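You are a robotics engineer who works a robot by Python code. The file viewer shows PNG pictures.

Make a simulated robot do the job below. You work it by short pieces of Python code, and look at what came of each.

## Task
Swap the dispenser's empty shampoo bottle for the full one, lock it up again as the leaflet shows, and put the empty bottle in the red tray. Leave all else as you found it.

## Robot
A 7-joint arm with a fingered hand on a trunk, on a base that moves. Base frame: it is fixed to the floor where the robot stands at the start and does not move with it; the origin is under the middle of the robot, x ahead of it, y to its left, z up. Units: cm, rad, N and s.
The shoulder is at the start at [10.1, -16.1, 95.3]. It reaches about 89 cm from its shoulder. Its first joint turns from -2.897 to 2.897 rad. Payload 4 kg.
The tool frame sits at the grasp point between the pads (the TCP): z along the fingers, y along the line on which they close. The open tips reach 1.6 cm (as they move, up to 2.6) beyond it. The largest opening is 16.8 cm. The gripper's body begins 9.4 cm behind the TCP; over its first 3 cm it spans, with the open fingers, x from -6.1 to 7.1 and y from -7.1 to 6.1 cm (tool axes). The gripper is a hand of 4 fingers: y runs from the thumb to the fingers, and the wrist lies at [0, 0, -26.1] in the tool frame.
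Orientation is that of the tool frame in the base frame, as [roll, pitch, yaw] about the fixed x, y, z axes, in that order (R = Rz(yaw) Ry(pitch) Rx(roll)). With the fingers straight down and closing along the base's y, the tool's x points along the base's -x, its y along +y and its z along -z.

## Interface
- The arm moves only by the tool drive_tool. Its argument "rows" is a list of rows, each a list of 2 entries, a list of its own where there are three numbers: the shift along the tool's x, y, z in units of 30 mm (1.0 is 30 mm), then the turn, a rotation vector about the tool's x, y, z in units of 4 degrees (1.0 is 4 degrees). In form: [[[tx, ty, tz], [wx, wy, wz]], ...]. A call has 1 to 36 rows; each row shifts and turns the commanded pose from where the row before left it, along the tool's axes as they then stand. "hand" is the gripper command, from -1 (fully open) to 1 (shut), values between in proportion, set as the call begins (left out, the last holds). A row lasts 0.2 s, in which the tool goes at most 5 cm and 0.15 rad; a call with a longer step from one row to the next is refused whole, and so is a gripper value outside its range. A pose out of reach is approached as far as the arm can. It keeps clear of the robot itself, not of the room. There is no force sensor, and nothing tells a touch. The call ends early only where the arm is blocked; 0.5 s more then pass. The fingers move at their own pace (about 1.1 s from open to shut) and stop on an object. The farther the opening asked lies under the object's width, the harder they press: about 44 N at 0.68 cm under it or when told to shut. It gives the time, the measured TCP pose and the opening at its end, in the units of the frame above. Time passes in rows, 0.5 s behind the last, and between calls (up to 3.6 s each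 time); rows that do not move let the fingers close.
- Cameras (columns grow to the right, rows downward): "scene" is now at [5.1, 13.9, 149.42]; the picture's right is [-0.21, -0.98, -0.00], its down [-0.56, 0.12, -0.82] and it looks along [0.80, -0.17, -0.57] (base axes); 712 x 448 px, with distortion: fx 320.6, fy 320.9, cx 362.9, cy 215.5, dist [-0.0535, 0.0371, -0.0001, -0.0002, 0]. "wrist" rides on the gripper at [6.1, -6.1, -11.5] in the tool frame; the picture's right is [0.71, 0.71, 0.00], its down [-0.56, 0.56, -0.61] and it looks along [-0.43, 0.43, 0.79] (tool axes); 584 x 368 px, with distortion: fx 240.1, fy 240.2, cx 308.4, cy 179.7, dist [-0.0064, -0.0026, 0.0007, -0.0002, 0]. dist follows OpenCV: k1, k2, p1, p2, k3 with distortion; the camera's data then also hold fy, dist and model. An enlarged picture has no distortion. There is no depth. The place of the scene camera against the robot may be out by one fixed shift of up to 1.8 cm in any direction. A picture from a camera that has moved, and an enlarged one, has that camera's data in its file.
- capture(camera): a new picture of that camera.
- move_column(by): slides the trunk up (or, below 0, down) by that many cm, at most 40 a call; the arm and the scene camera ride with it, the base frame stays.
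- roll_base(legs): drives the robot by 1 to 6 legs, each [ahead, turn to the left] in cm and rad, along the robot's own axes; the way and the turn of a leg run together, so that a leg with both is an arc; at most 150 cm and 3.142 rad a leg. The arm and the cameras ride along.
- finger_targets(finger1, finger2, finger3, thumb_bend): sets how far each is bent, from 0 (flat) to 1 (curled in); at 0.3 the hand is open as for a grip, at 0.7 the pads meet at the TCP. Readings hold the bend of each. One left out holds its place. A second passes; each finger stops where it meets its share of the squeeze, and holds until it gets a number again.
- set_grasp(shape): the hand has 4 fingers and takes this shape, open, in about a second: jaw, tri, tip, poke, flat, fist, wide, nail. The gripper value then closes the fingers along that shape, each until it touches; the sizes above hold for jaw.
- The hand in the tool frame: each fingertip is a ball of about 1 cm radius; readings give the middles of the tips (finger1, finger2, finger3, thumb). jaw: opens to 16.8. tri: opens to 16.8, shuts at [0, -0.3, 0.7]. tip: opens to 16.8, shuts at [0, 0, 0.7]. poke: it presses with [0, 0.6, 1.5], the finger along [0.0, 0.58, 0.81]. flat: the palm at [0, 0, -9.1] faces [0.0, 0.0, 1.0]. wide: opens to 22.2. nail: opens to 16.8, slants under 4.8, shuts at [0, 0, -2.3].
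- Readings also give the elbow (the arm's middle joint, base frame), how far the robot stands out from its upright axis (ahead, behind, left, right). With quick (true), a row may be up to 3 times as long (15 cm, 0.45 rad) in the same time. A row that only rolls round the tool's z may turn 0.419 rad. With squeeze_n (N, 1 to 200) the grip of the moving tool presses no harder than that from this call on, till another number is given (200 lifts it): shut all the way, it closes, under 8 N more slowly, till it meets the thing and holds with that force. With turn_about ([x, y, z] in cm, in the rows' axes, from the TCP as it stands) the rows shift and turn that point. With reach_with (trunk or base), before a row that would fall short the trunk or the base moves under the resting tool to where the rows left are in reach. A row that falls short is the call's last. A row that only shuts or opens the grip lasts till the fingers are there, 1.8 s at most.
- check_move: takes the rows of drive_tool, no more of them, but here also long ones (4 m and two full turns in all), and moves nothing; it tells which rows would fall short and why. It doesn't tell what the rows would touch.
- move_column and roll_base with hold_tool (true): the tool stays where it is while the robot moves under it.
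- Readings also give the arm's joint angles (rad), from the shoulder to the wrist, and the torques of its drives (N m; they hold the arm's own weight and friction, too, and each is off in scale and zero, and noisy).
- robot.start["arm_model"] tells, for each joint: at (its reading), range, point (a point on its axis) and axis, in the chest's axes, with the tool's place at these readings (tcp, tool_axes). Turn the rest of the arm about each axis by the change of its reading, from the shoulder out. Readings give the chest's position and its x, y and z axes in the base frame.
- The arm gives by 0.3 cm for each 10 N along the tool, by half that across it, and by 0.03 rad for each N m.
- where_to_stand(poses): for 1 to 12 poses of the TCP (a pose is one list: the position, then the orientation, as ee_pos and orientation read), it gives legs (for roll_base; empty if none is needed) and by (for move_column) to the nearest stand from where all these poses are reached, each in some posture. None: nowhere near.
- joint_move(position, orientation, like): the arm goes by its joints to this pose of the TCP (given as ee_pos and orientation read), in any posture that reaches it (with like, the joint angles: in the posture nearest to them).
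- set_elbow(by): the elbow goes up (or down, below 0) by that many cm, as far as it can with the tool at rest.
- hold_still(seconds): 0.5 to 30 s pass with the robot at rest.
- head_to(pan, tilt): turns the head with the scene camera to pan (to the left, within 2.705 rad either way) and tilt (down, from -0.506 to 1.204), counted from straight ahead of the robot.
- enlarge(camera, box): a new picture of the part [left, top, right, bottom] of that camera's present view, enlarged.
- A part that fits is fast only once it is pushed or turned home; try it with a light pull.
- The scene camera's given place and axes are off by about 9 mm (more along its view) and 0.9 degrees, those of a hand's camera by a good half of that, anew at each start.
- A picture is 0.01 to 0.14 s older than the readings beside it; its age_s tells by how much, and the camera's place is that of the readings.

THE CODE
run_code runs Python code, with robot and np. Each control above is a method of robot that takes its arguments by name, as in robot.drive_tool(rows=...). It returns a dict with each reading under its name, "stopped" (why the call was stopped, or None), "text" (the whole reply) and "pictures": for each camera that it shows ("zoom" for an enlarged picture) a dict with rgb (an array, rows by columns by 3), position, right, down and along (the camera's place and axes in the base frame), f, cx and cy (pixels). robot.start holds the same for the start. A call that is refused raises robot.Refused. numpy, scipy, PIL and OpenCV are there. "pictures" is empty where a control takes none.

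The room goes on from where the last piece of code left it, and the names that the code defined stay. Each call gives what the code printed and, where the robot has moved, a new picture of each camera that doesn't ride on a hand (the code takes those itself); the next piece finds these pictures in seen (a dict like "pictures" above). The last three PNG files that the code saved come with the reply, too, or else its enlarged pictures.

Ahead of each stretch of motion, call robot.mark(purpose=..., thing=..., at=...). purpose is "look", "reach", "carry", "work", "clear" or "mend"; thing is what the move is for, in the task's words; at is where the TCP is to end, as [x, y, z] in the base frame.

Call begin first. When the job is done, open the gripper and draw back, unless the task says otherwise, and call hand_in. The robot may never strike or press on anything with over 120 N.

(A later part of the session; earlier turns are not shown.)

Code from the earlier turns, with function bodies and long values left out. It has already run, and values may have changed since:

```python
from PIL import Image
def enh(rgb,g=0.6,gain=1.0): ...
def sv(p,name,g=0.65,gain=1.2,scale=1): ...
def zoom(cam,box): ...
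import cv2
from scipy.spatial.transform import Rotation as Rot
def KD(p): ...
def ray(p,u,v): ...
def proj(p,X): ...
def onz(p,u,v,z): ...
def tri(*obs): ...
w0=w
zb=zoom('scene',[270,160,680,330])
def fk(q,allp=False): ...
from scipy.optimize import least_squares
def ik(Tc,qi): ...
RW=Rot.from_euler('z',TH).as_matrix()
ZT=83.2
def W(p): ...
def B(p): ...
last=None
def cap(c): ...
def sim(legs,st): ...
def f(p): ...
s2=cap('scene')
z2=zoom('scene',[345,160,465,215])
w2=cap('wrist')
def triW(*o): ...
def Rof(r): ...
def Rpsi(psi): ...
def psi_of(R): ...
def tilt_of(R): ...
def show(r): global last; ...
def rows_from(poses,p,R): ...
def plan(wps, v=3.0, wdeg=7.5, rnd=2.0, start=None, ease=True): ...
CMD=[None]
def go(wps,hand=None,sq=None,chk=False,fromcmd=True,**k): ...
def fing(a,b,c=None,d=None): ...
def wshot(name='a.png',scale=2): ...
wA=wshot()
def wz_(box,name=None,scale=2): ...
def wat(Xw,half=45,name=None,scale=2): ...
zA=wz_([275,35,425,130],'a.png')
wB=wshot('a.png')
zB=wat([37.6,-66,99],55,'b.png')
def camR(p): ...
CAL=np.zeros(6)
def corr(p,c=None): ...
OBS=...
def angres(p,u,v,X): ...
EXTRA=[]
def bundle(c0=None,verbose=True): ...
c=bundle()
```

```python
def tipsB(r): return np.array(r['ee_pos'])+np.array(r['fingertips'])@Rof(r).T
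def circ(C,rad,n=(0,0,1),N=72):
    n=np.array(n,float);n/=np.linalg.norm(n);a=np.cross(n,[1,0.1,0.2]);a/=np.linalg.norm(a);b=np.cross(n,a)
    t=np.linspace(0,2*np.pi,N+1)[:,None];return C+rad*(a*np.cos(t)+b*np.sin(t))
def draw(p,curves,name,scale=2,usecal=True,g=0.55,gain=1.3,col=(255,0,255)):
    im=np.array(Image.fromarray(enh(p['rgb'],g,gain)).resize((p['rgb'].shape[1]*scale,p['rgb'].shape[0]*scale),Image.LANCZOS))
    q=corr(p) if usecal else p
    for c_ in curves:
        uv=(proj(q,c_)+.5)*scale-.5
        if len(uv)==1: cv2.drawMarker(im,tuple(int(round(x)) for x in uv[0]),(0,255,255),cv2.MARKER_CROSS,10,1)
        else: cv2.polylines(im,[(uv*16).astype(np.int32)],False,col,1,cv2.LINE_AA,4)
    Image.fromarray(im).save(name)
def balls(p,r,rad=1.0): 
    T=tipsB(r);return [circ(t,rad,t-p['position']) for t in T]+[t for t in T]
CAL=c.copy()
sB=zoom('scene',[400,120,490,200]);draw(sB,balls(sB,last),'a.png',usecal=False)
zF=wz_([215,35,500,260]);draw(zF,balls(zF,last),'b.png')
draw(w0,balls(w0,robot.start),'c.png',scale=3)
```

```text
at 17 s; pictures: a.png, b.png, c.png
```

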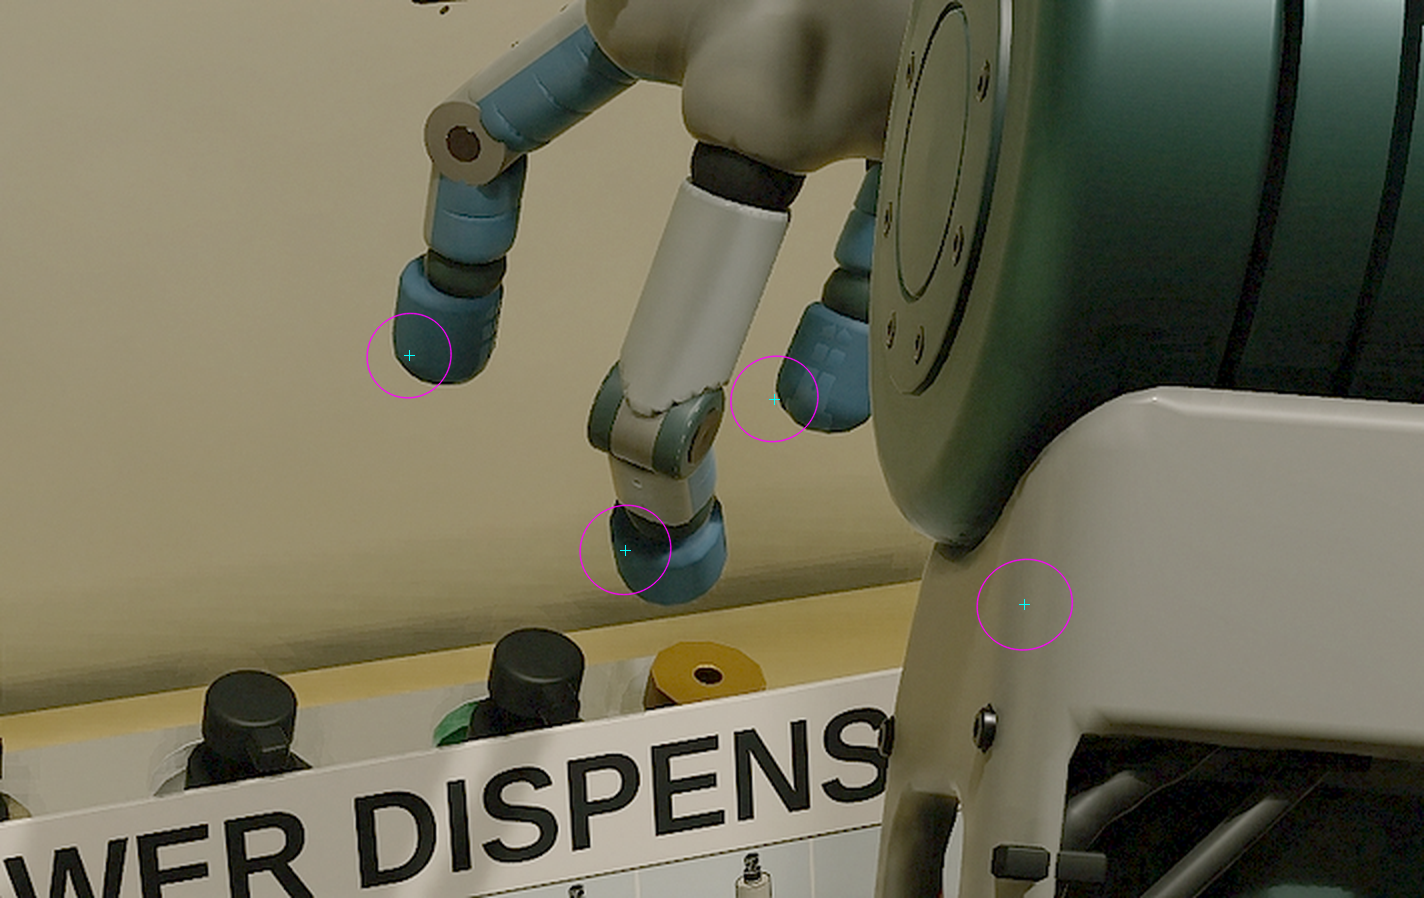

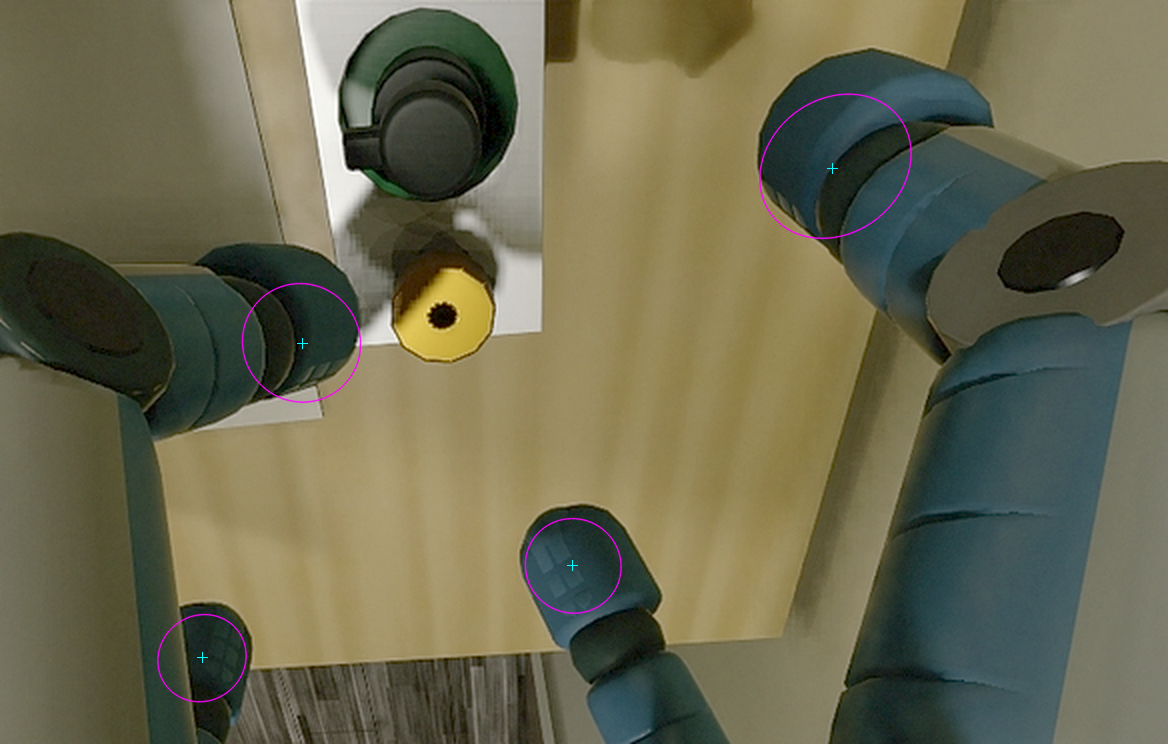

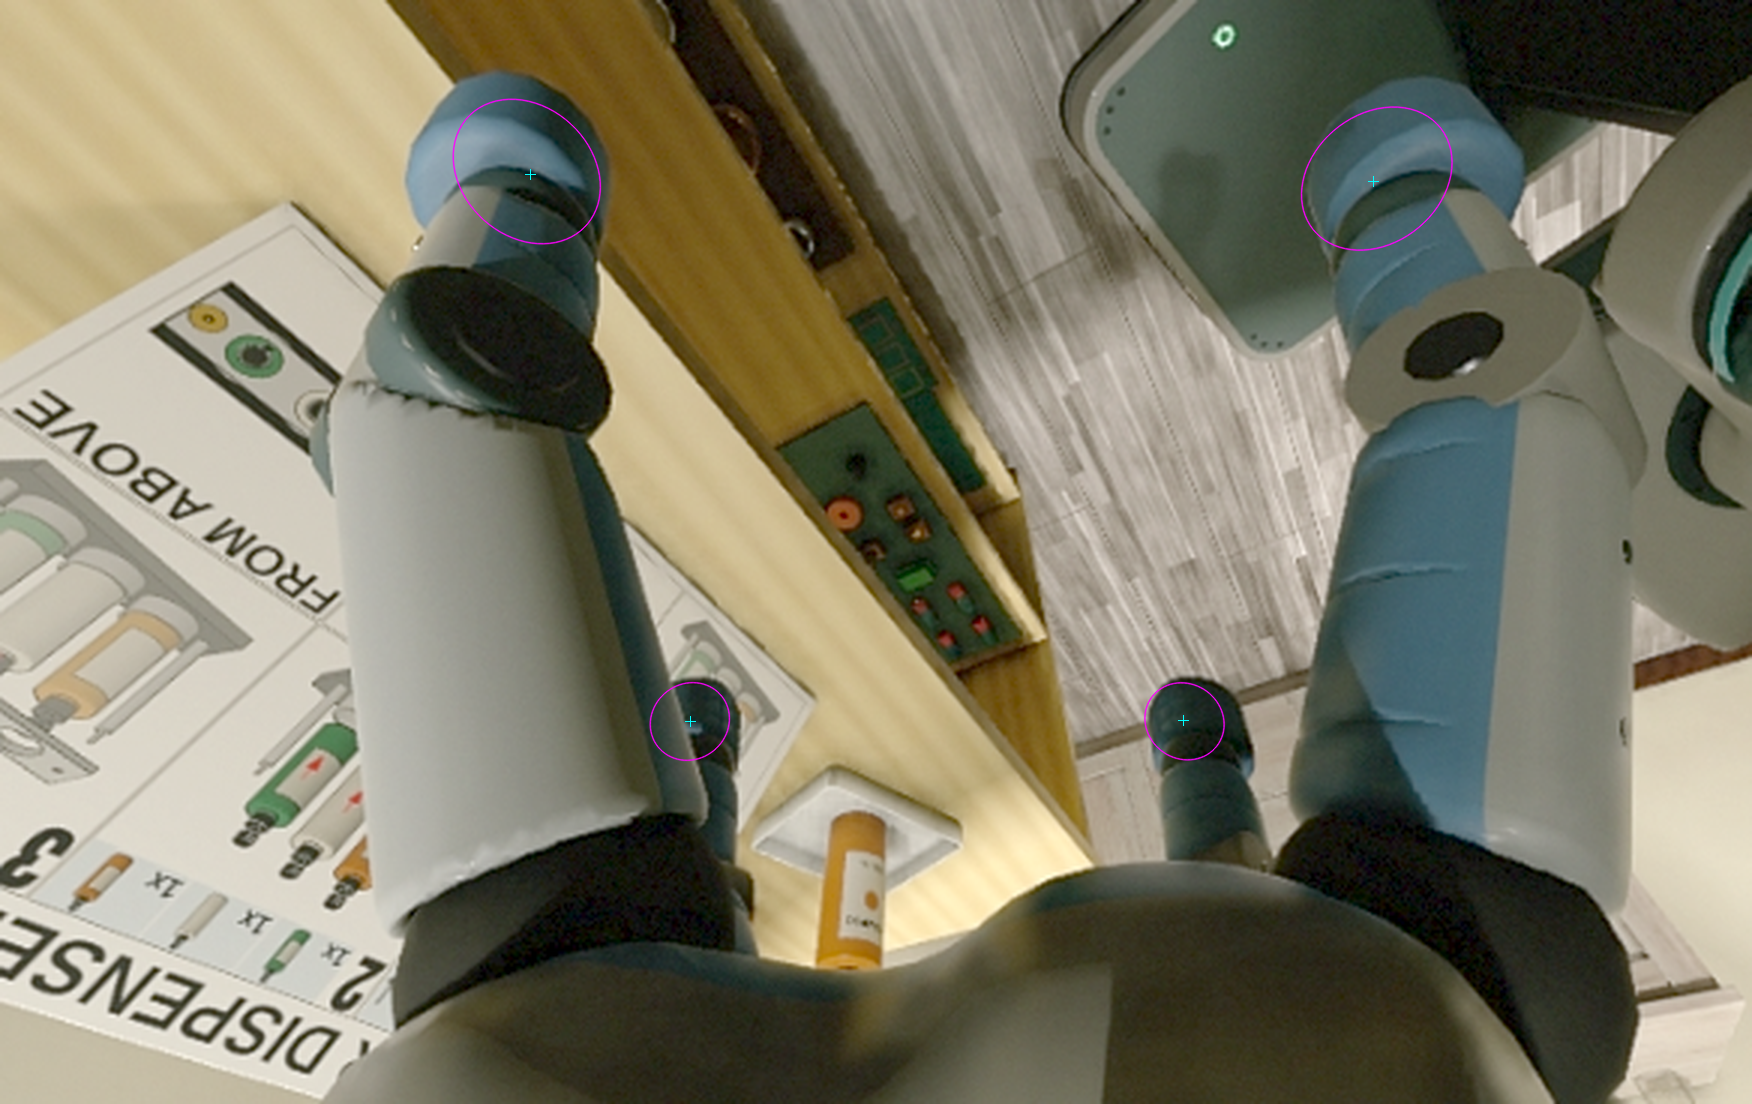

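```python
def onX(p,u,v,X):
    o,d=ray(p,u,v);o=W(o);d=d@RW;return o+d*(X-o[0])/d[0]
print(onX(sB,662/2,684/2,37.64),onX(sB,(536-46)/2,(657+9)/2,37.65))
# sizes
def ptW(p,u,v,z): return W(onz(corr(p),u,v,z))
for z in (98.2,98.5,98.8):
    a=ptW(zA,278/2,555/2,z);b=ptW(zA,467/2,575/2,z);print(z,np.linalg.norm(a-b))
    a=ptW(zB,535/2,545/2,z);b=ptW(zB,747/2,513/2,z);print(z,np.linalg.norm(a-b))
print([ptW(zA,u/2,v/2,96.6) for u,v in [(163,463),(417,713),(613,0),(1168,58)]])
zt=wz_([230,95,310,165],'a.png');zt2=wz_([320,180,400,240],'b.png');zt3=wz_([400,40,500,125],'c.png')
```

```text
[ 37.64 -68.    98.55] [ 37.65 -63.33  99.96]
98.2 2.7185009619183664
98.2 2.748991739908516
98.5 2.6870453115774637
98.5 2.7053256707798488
98.8 2.6555896612365553
98.8 2.6616596016511633
[array([ 34.82, -69.41,  96.6 ]), array([ 40.37, -69.39,  96.6 ]), array([ 34.83, -61.12,  96.6 ]), array([ 40.39, -56.42,  96.6 ])]
at 17 s; pictures: a.png, b.png, c.png
```

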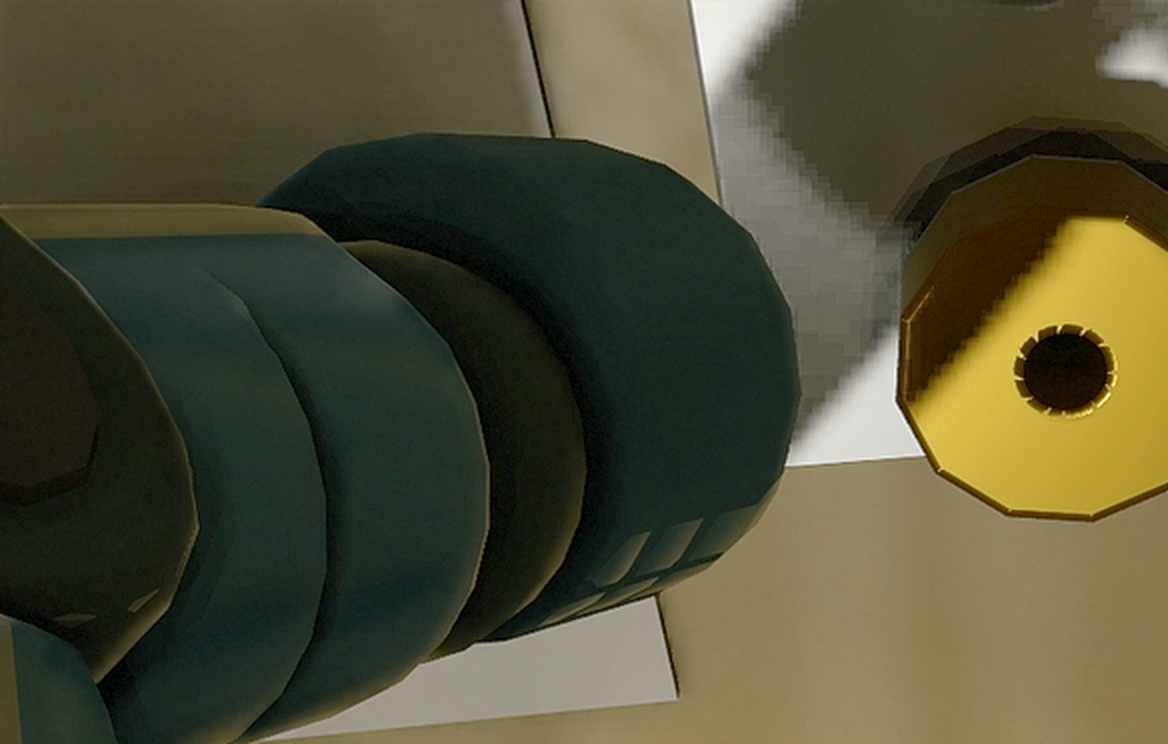

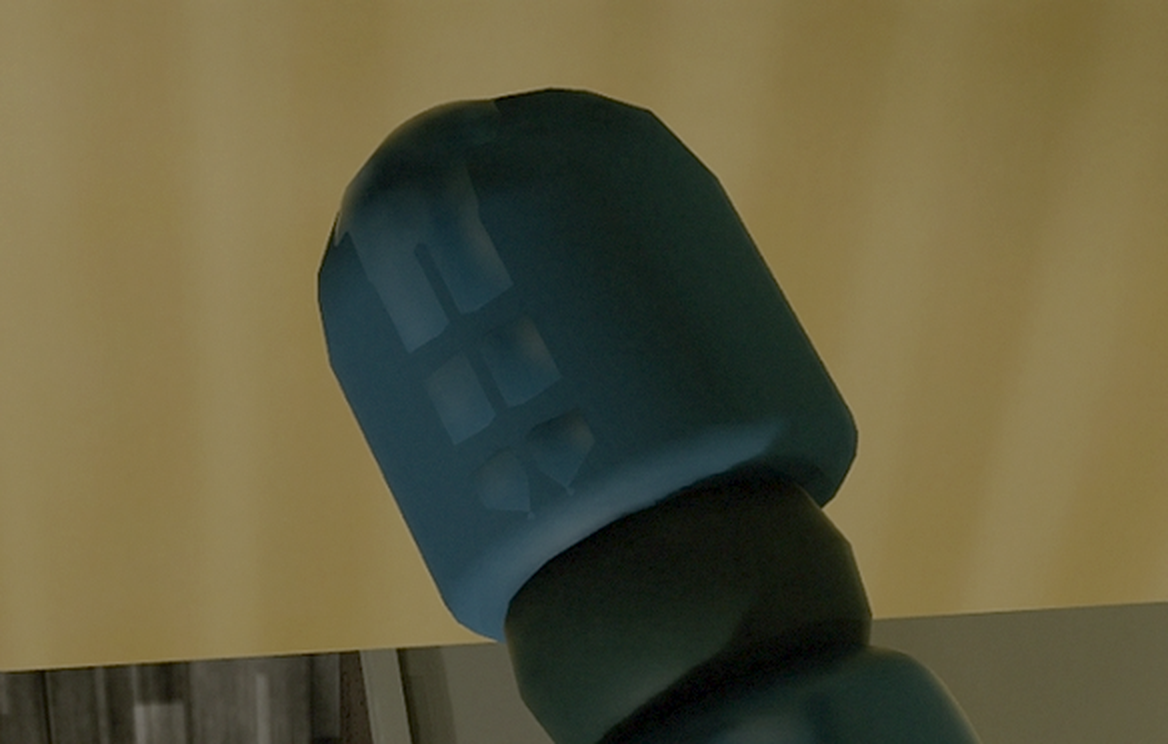

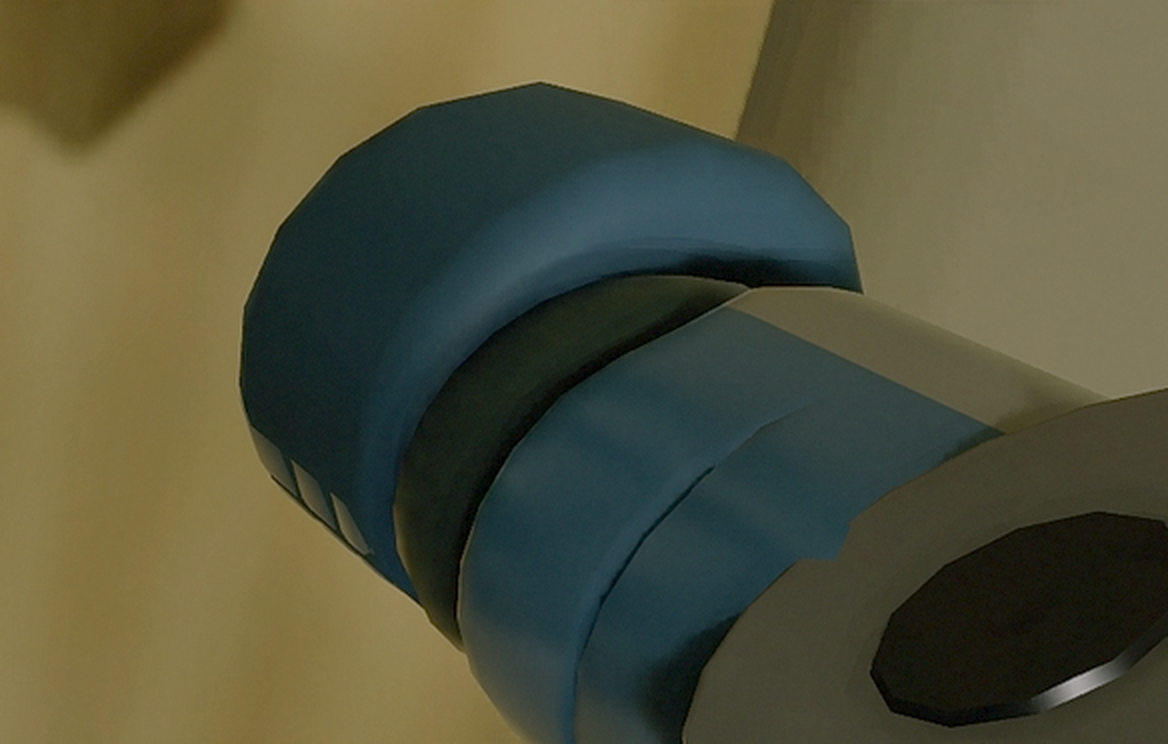

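```python
draw(zt2,balls(zt2,last,0.9),'a.png',g=0.45,gain=2.0)
draw(zt,balls(zt,last,0.9),'b.png',g=0.45,gain=2.0)
print(last['fingertips'])
cs=[ptW(zB,u/2,v/2,98.17) for u,v in [(535,545),(558,592),(603,620),(657,624),(707,603),(738,562),(747,513),(725,465),(681,436)]]
cs=np.array(cs)-[37.64,-67.94,0];print(np.degrees(np.arctan2(cs[:,1],cs[:,0]))%30,np.hypot(cs[:,0],cs[:,1]))
```

```text
[[7.89, -0.01, 0.72], [0.07, 3.73, 0.7], [-7.94, -0.06, 0.64], [0.05, -3.72, 0.64]]
[3.05 3.91 4.36 4.97 5.82 6.15 5.73 6.12 4.79] [1.38 1.39 1.38 1.37 1.37 1.34 1.37 1.37 1.37]
at 17 s; pictures: a.png, b.png
```

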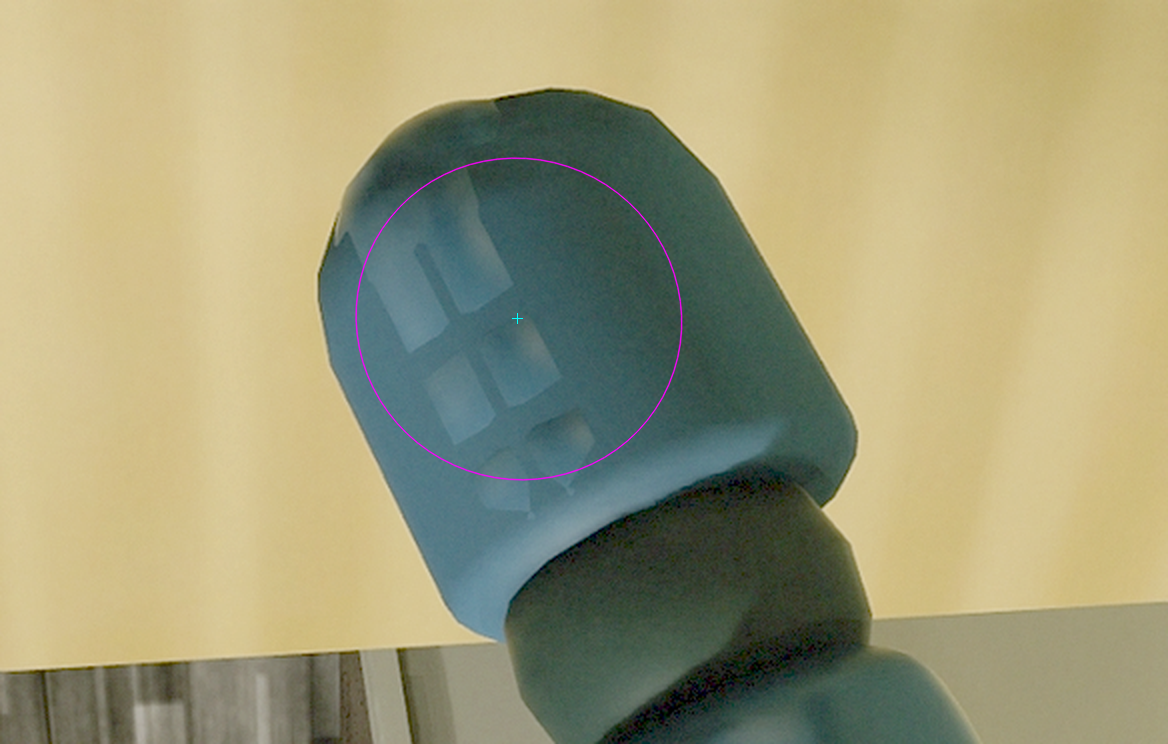

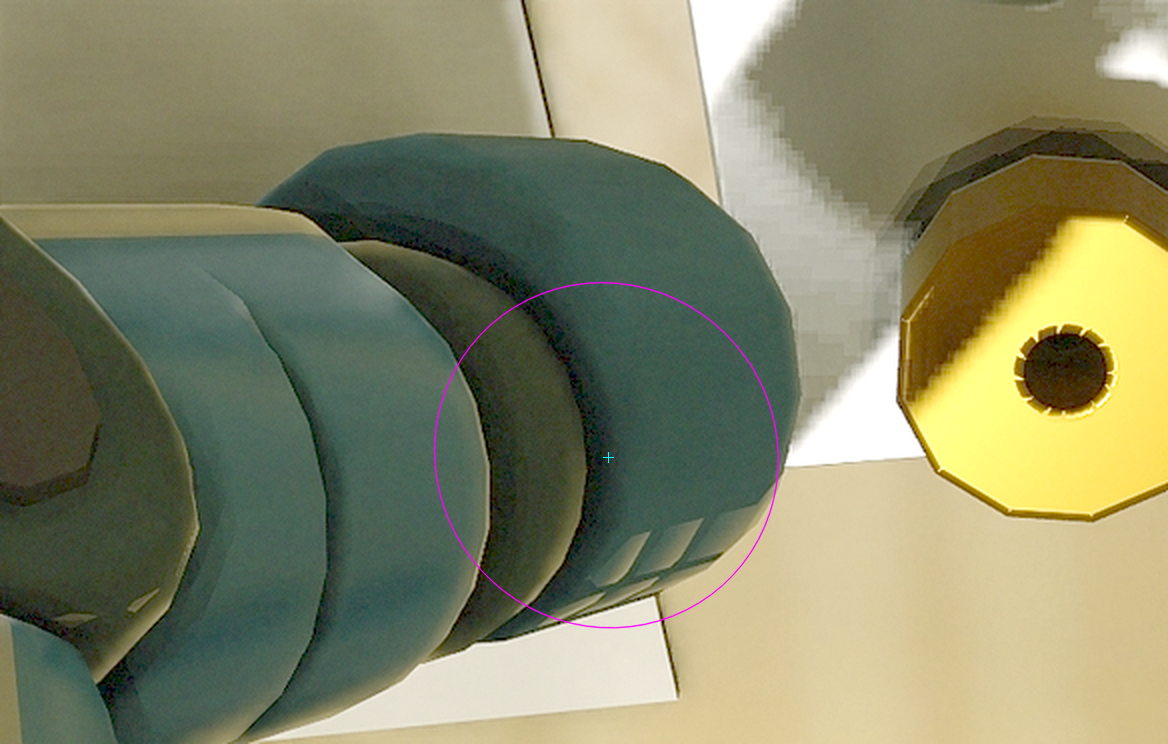

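```python
def ballres(p,tip,pts,rad=0.9,sig=0.04):
    C=p['p']+p['R']@np.array(tip)
    def e(c,PT):
        q=corr(p,c);out=[]
        for u,v in pts:
            o,d=ray(q,u/2,v/2);x=C-o;out.append((np.linalg.norm(x-d*(x@d))-rad)/sig)
        return np.array(out)
    return e
EXTRA[:]=[ballres(zt2,(0,3.72,.68),[(337,220),(350,183),(410,118),(450,103),(490,99)],sig=.06),ballres(zt,(0,-3.72,.68),[(770,500),(740,540),(710,563)],sig=.08)]
CAL=bundle()
draw(zt2,balls(zt2,last,0.9),'a.png',g=0.45,gain=2.0,scale=2)
draw(zt,balls(zt,last,0.9),'b.png',g=0.45,gain=2.0,scale=2)
draw(w0,balls(w0,robot.start,.9),'c.png',scale=3)
```

```text
cal [-0.56  0.02 -0.84  0.12  0.16 -0.2 ] sd [0.07 0.08 0.16 0.22 0.14 0.21] cost 5.791903207238989
nutR [ 37.63 -67.92  98.69] [0.0, 0.0]
pump3 [ 37.65 -63.26  99.94] [0.0, 0.0]
plBR [ 40.41 -69.41  97.09] [0.01, 0.01]
footR [ 30.65 -81.17  82.46] [0.03, 0.02, 0.01]
tabBR [  58.69 -101.52   82.27] [0.25, 0.23, 0.07]
leafBR [ 11.69 -81.62  82.78] [0.05, 0.05]
at 17 s; pictures: a.png, b.png, c.png
```

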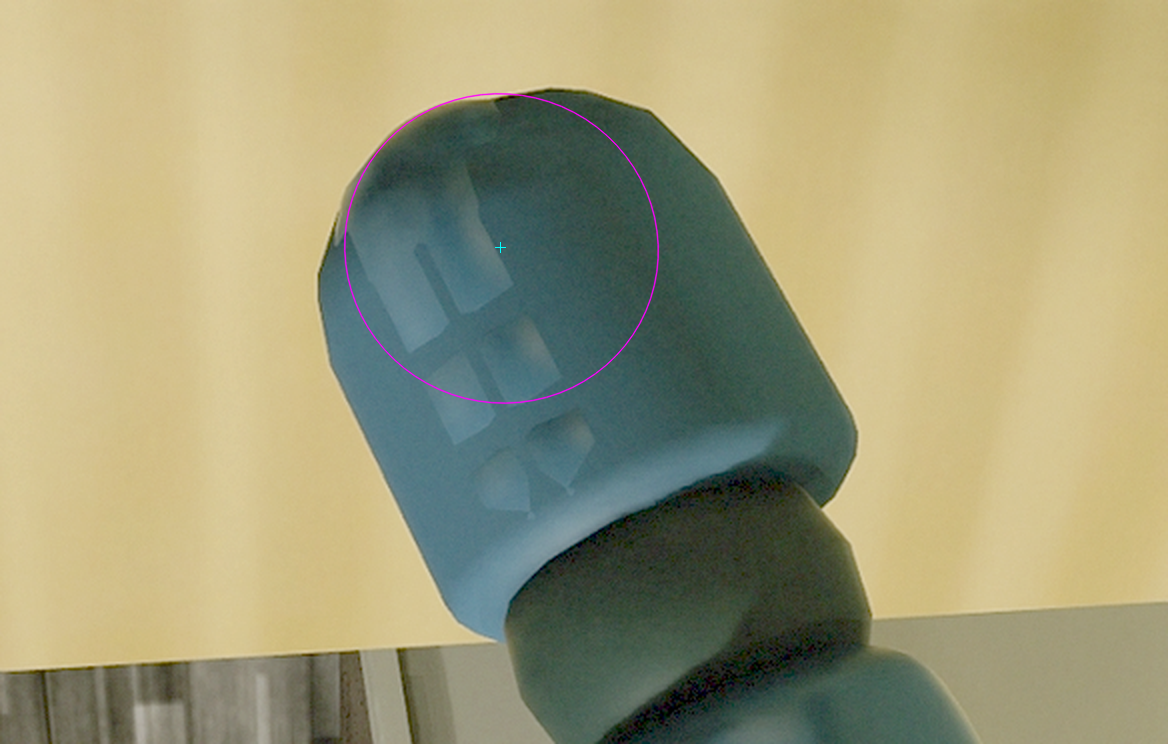

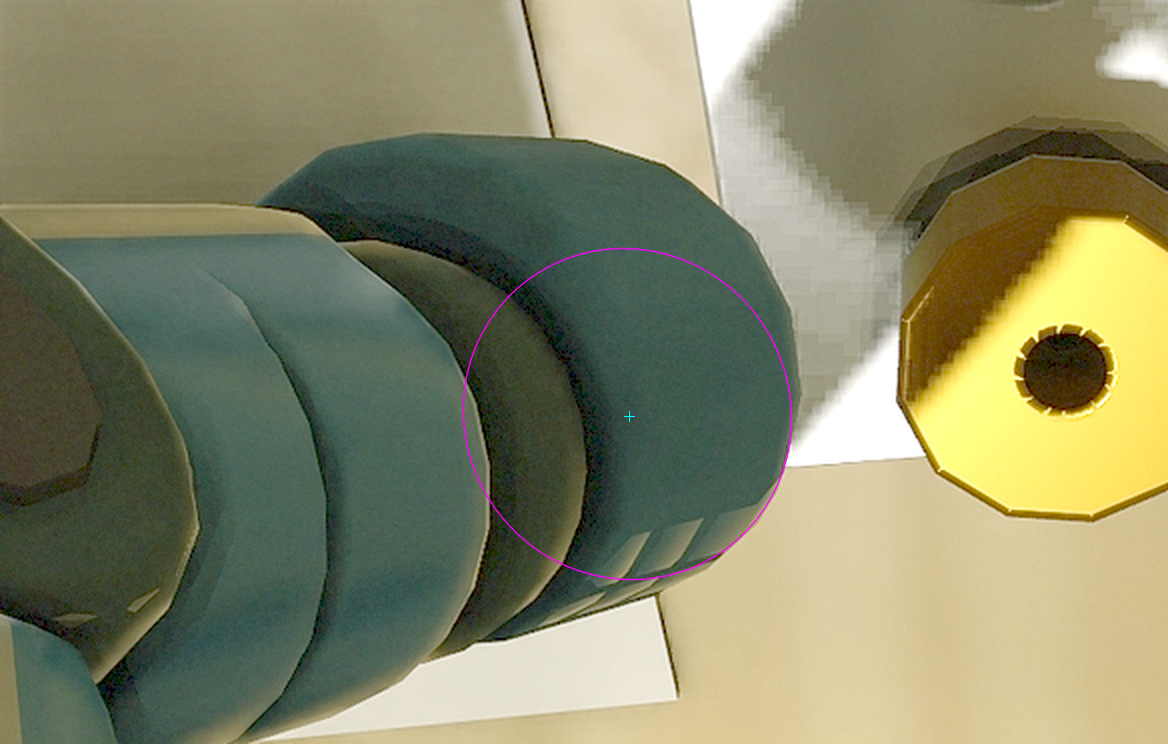

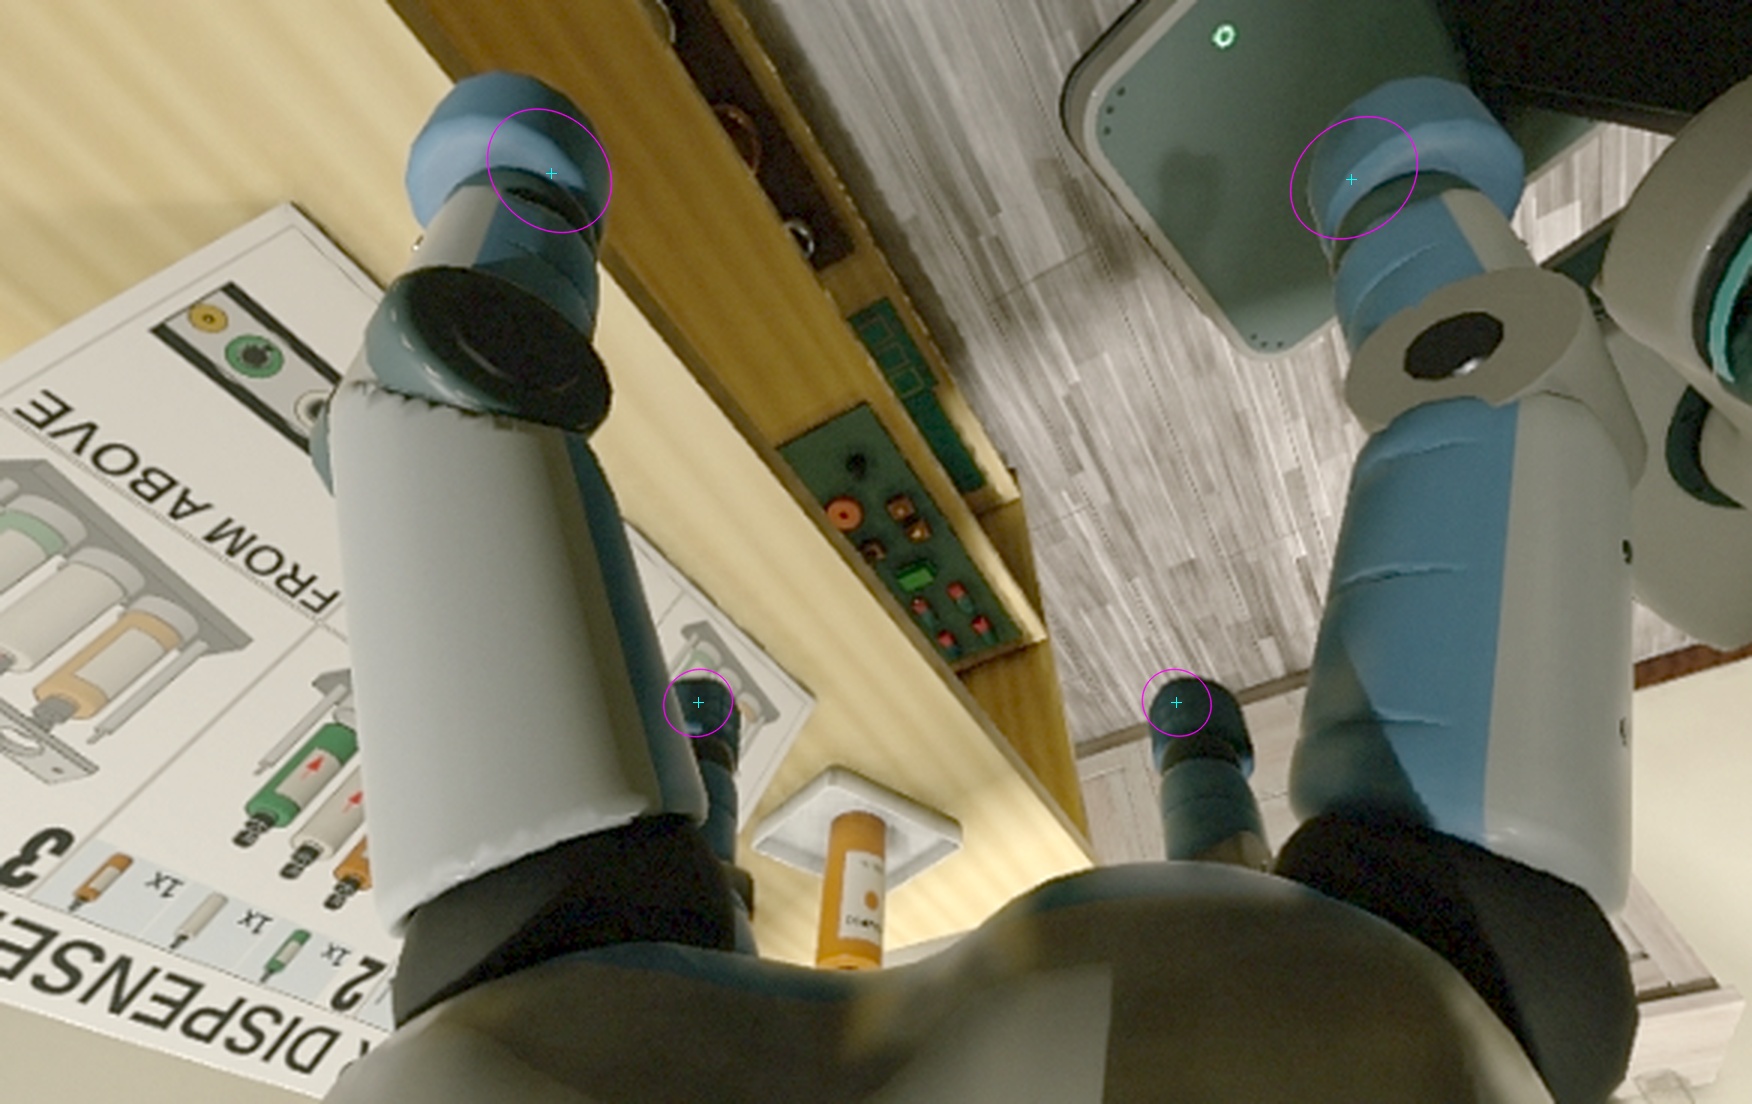

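```python
w0['R']=Rof(robot.start);w0['p']=np.array(robot.start['ee_pos'])
k=2/3
EXTRA+= [ballres(w0,(-9.3,0,.7),[(700*k,678*k)],sig=.06),ballres(w0,(0,9.3,.7),[(1178*k,677*k),(1149*k,705*k)],sig=.08),
 ballres(w0,(0,-9.3,.7),[(607*k,180*k)],sig=.06),ballres(w0,(9.3,0,.7),[(1307*k,195*k)],sig=.06)]
CAL=bundle()
fing(0.37,0.615)
r=go([[37.6,-67.92,100.6,-40]],v=2.0,sq=25)
wC=wshot('a.png');zC=wat([37.6,-67,98.5],60,'b.png');print(r['fingertips'])
```

```text
cal [-0.59  0.1  -0.52  0.48  0.18 -0.18] sd [0.06 0.08 0.09 0.21 0.12 0.19] cost 15.317134573696885
nutR [ 37.61 -67.94  98.69] [0.01, 0.01]
pump3 [ 37.62 -63.33  99.98] [0.0, 0.0]
plBR [ 40.35 -69.41  97.08] [0.01, 0.01]
footR [ 30.63 -81.2   82.1 ] [0.04, 0.02, 0.02]
tabBR [  58.67 -101.52   81.81] [0.26, 0.23, 0.09]
leafBR [ 11.69 -81.62  82.51] [0.03, 0.03]
t 17.6 stop None W [ 37.63 -67.81 105.63] psi -49.95 tilt [0.1  0.06] w 6.88 q [0.31, 0.01, 0.59, 1.06, -0.02, 1.49, 0.55] chz 110.58
[0.37, 0.61, 0.37, 0.61] [[7.89, -0.01, 0.72], [-0.03, 2.87, 0.7], [-7.94, -0.06, 0.64], [0.01, -2.87, 0.66]]
t 18.9 stop None W [ 37.71 -67.82 100.68] psi -39.87 tilt [-0.12  0.18] w 6.88 q [0.33, -0.02, 0.61, 1.19, -0.01, 1.34, 0.36] chz 110.58
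[[7.89, -0.01, 0.72], [-0.03, 2.87, 0.7], [-7.94, -0.06, 0.64], [0.01, -2.87, 0.66]]
at 19 s; pictures: scene, a.png, b.png
```

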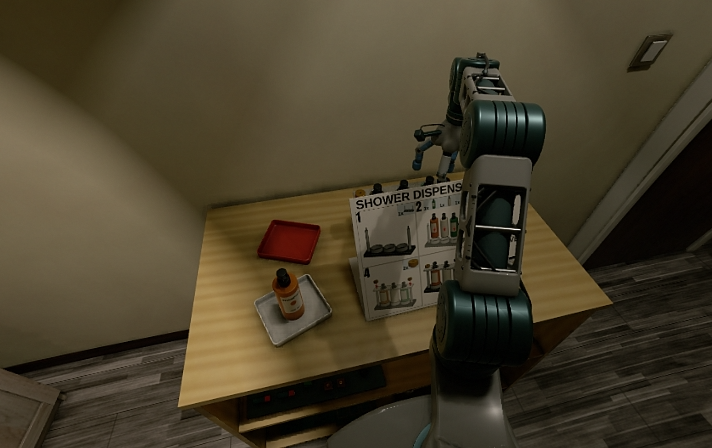

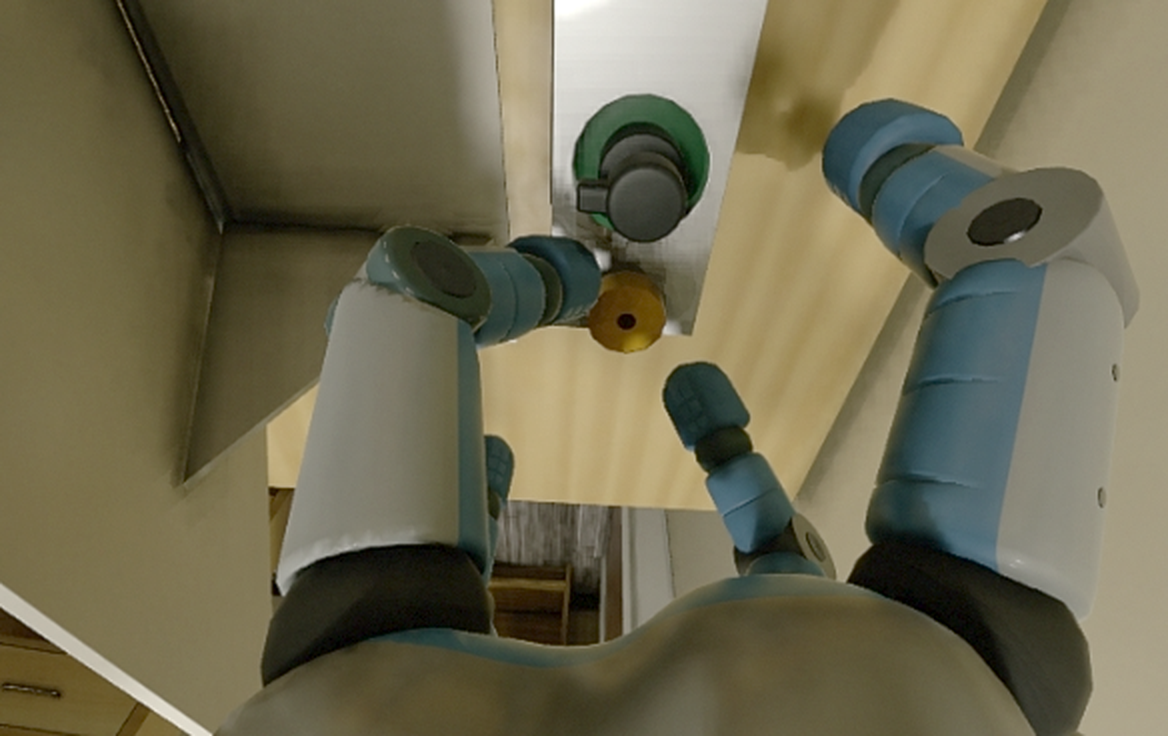

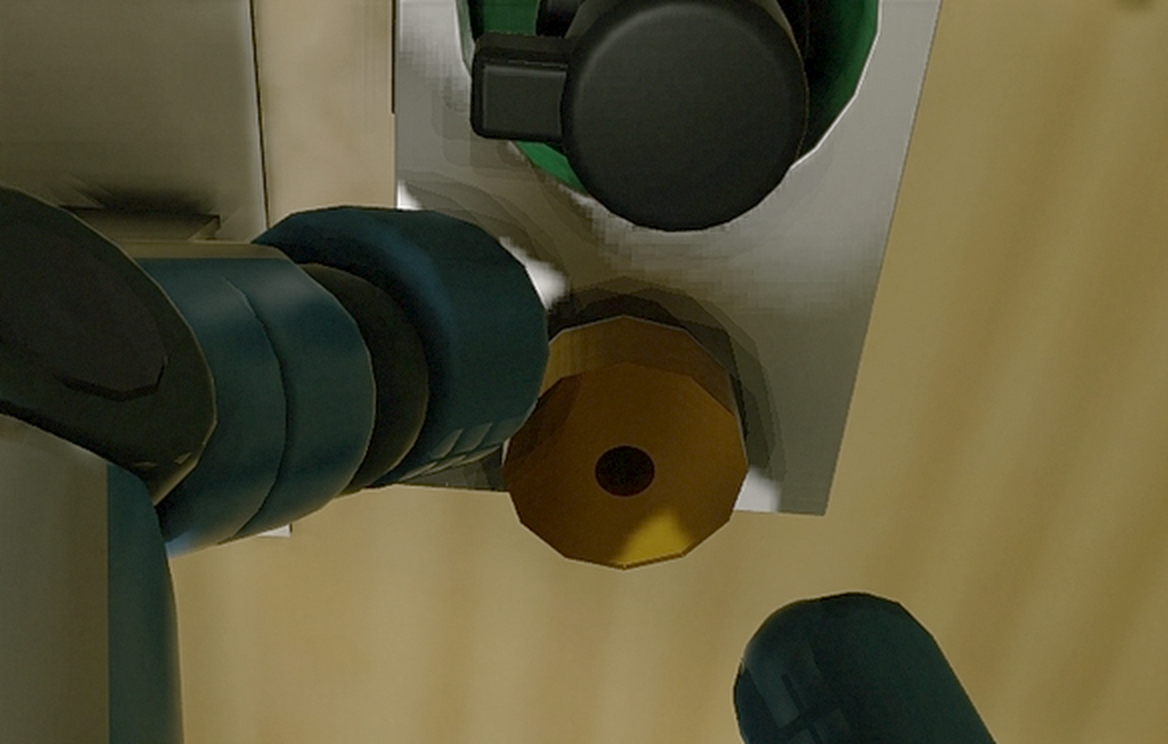

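```python
OBS['nutR'].append((zC,625/2,471/2));OBS['pump3'].append((zC,687/2,117/2));OBS['plBR'].append((zC,825/2,515/2));OBS['footR'].append((zC,291/2,535/2))
CAL=bundle()
def C3(Xw,rad,N=72): return circ(B(Xw),rad,N=N)
def Pt(n): return W(tri(*[(corr(p),u,v) for p,u,v in OBS[n]])[0])
nR=Pt('nutR')
draw(zC,balls(zC,last,.9)+[C3(nR,1.36),C3(nR-[0,0,1.15],1.36),B(nR)],'a.png',g=.5,gain=1.6)
sC=zoom('scene',[405,140,475,205]);draw(sC,balls(sC,last,.9),'b.png',usecal=False)
```

```text
cal [-0.56  0.02 -0.51  0.22  0.11 -0.09] sd [0.06 0.07 0.09 0.17 0.12 0.19] cost 19.19451921594999
nutR [ 37.61 -67.95  98.78] [0.02, 0.03, 0.01]
pump3 [ 37.63 -63.36 100.13] [0.02, 0.05, 0.06]
plBR [ 40.36 -69.41  97.18] [0.01, 0.02, 0.01]
footR [ 30.68 -81.2   82.33] [0.06, 0.06, 0.07, 0.07]
tabBR [  58.55 -101.5    82.09] [0.29, 0.26, 0.07]
leafBR [ 11.78 -81.56  82.44] [0.07, 0.07]
at 19 s; pictures: a.png, b.png
```

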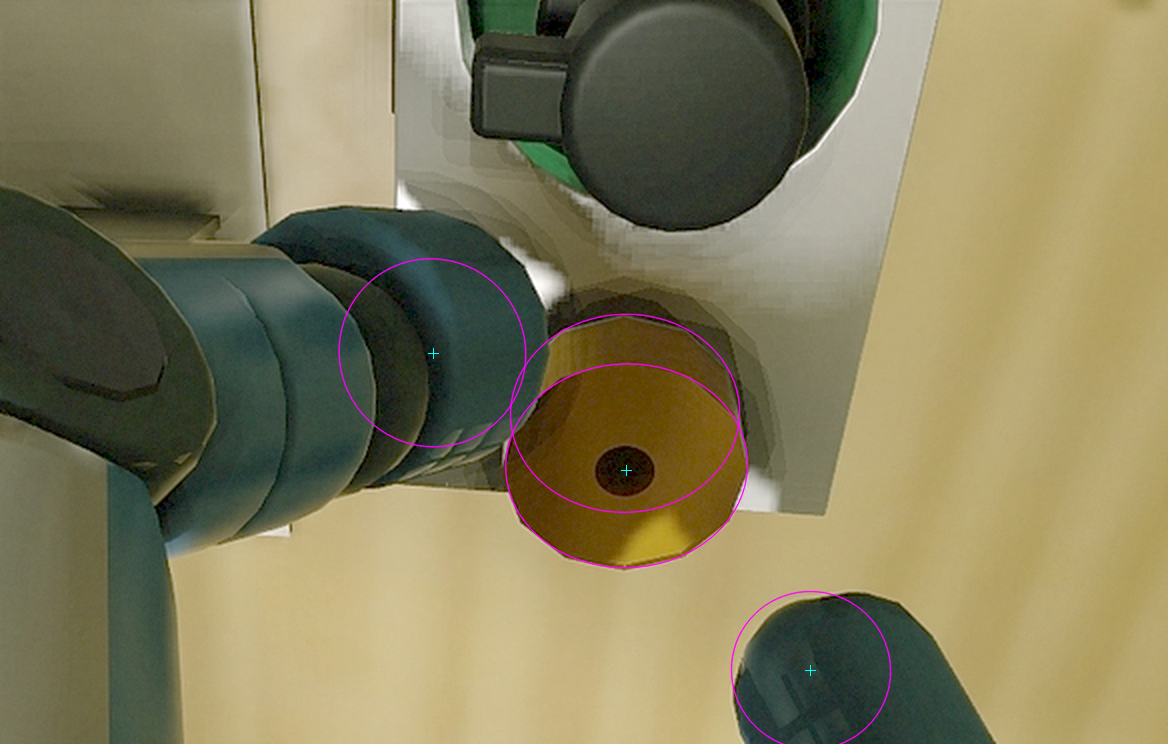

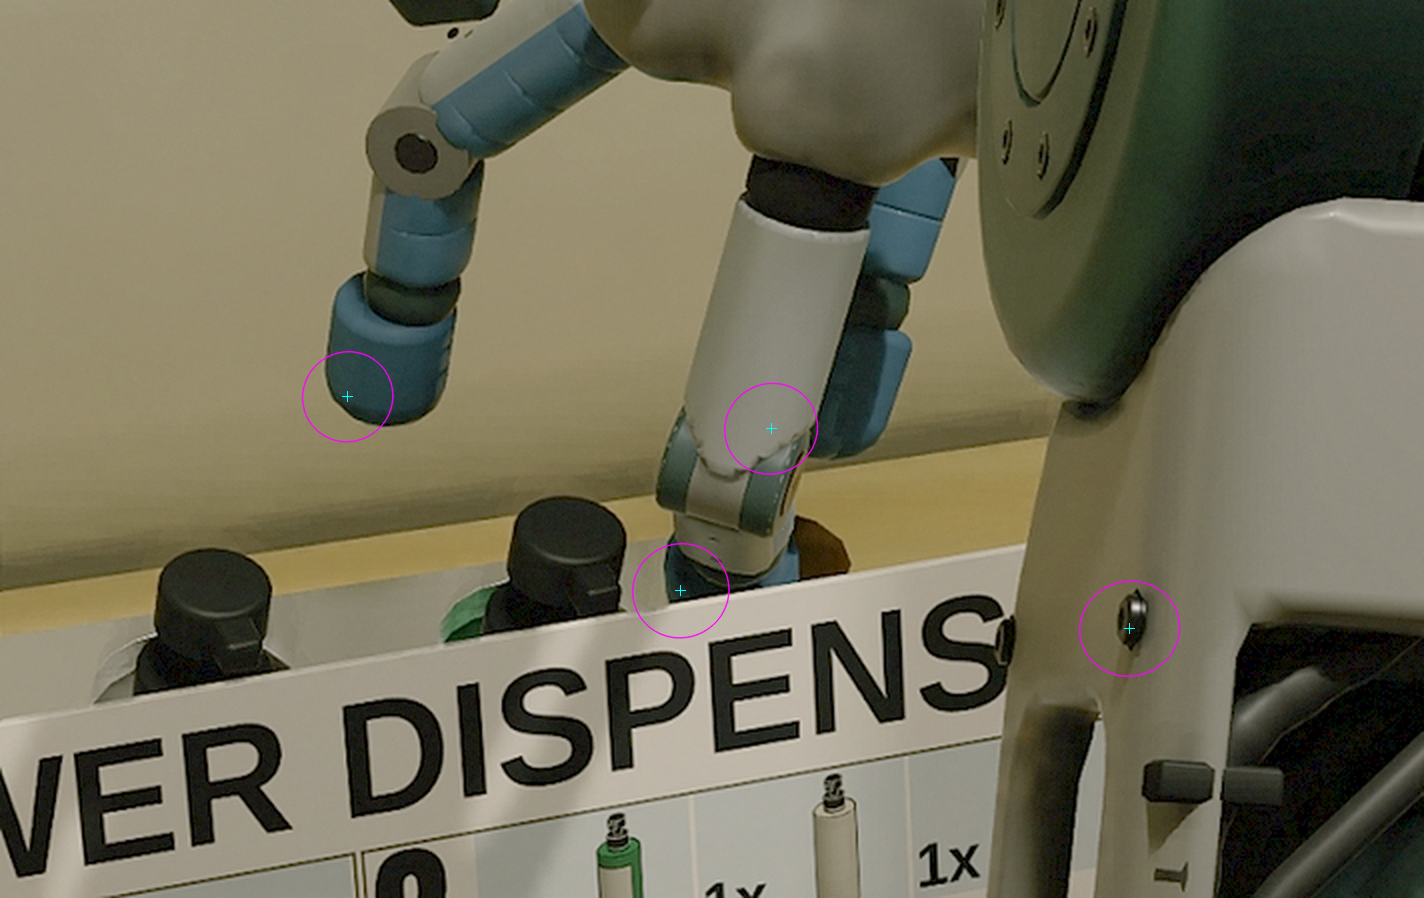

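```python
CMD[0]=(CMD[0][0]+RW@np.array([.1,.06,.08]),CMD[0][1])
NR=np.array([37.61,-67.95]);ZN=99.05
r=go([[*NR,ZN,-40]],v=1.5)
r=fing(None,0.70)
zD=wat([37.6,-67.5,98.5],50,'a.png');draw(zD,balls(zD,last,.9)+[C3(nR,1.36),B(nR)],'a.png',g=.5,gain=1.6);print(r['joint torques'])
```

```text
t 20.0 stop None W [ 37.69 -67.92  99.01] psi -39.98 tilt [-0.12  0.18] w 6.88 q [0.33, -0.01, 0.62, 1.24, -0.0, 1.29, 0.36] chz 110.58
t 21.3 stop None W [ 37.48 -67.45  99.27] psi -39.87 tilt [-0.03  0.1 ] w 6.54 q [0.33, -0.02, 0.61, 1.25, -0.0, 1.29, 0.36] chz 110.6
[0.37, 0.61, 0.37, 0.7] [[7.89, -0.01, 0.72], [-0.03, 2.68, 1.28], [-7.94, -0.06, 0.64], [-0.02, -1.4, 1.02]]
[4.24, 1.93, -12.19, -6.64, 0.56, -2.24, -0.08]
at 21 s; pictures: scene, a.png
```

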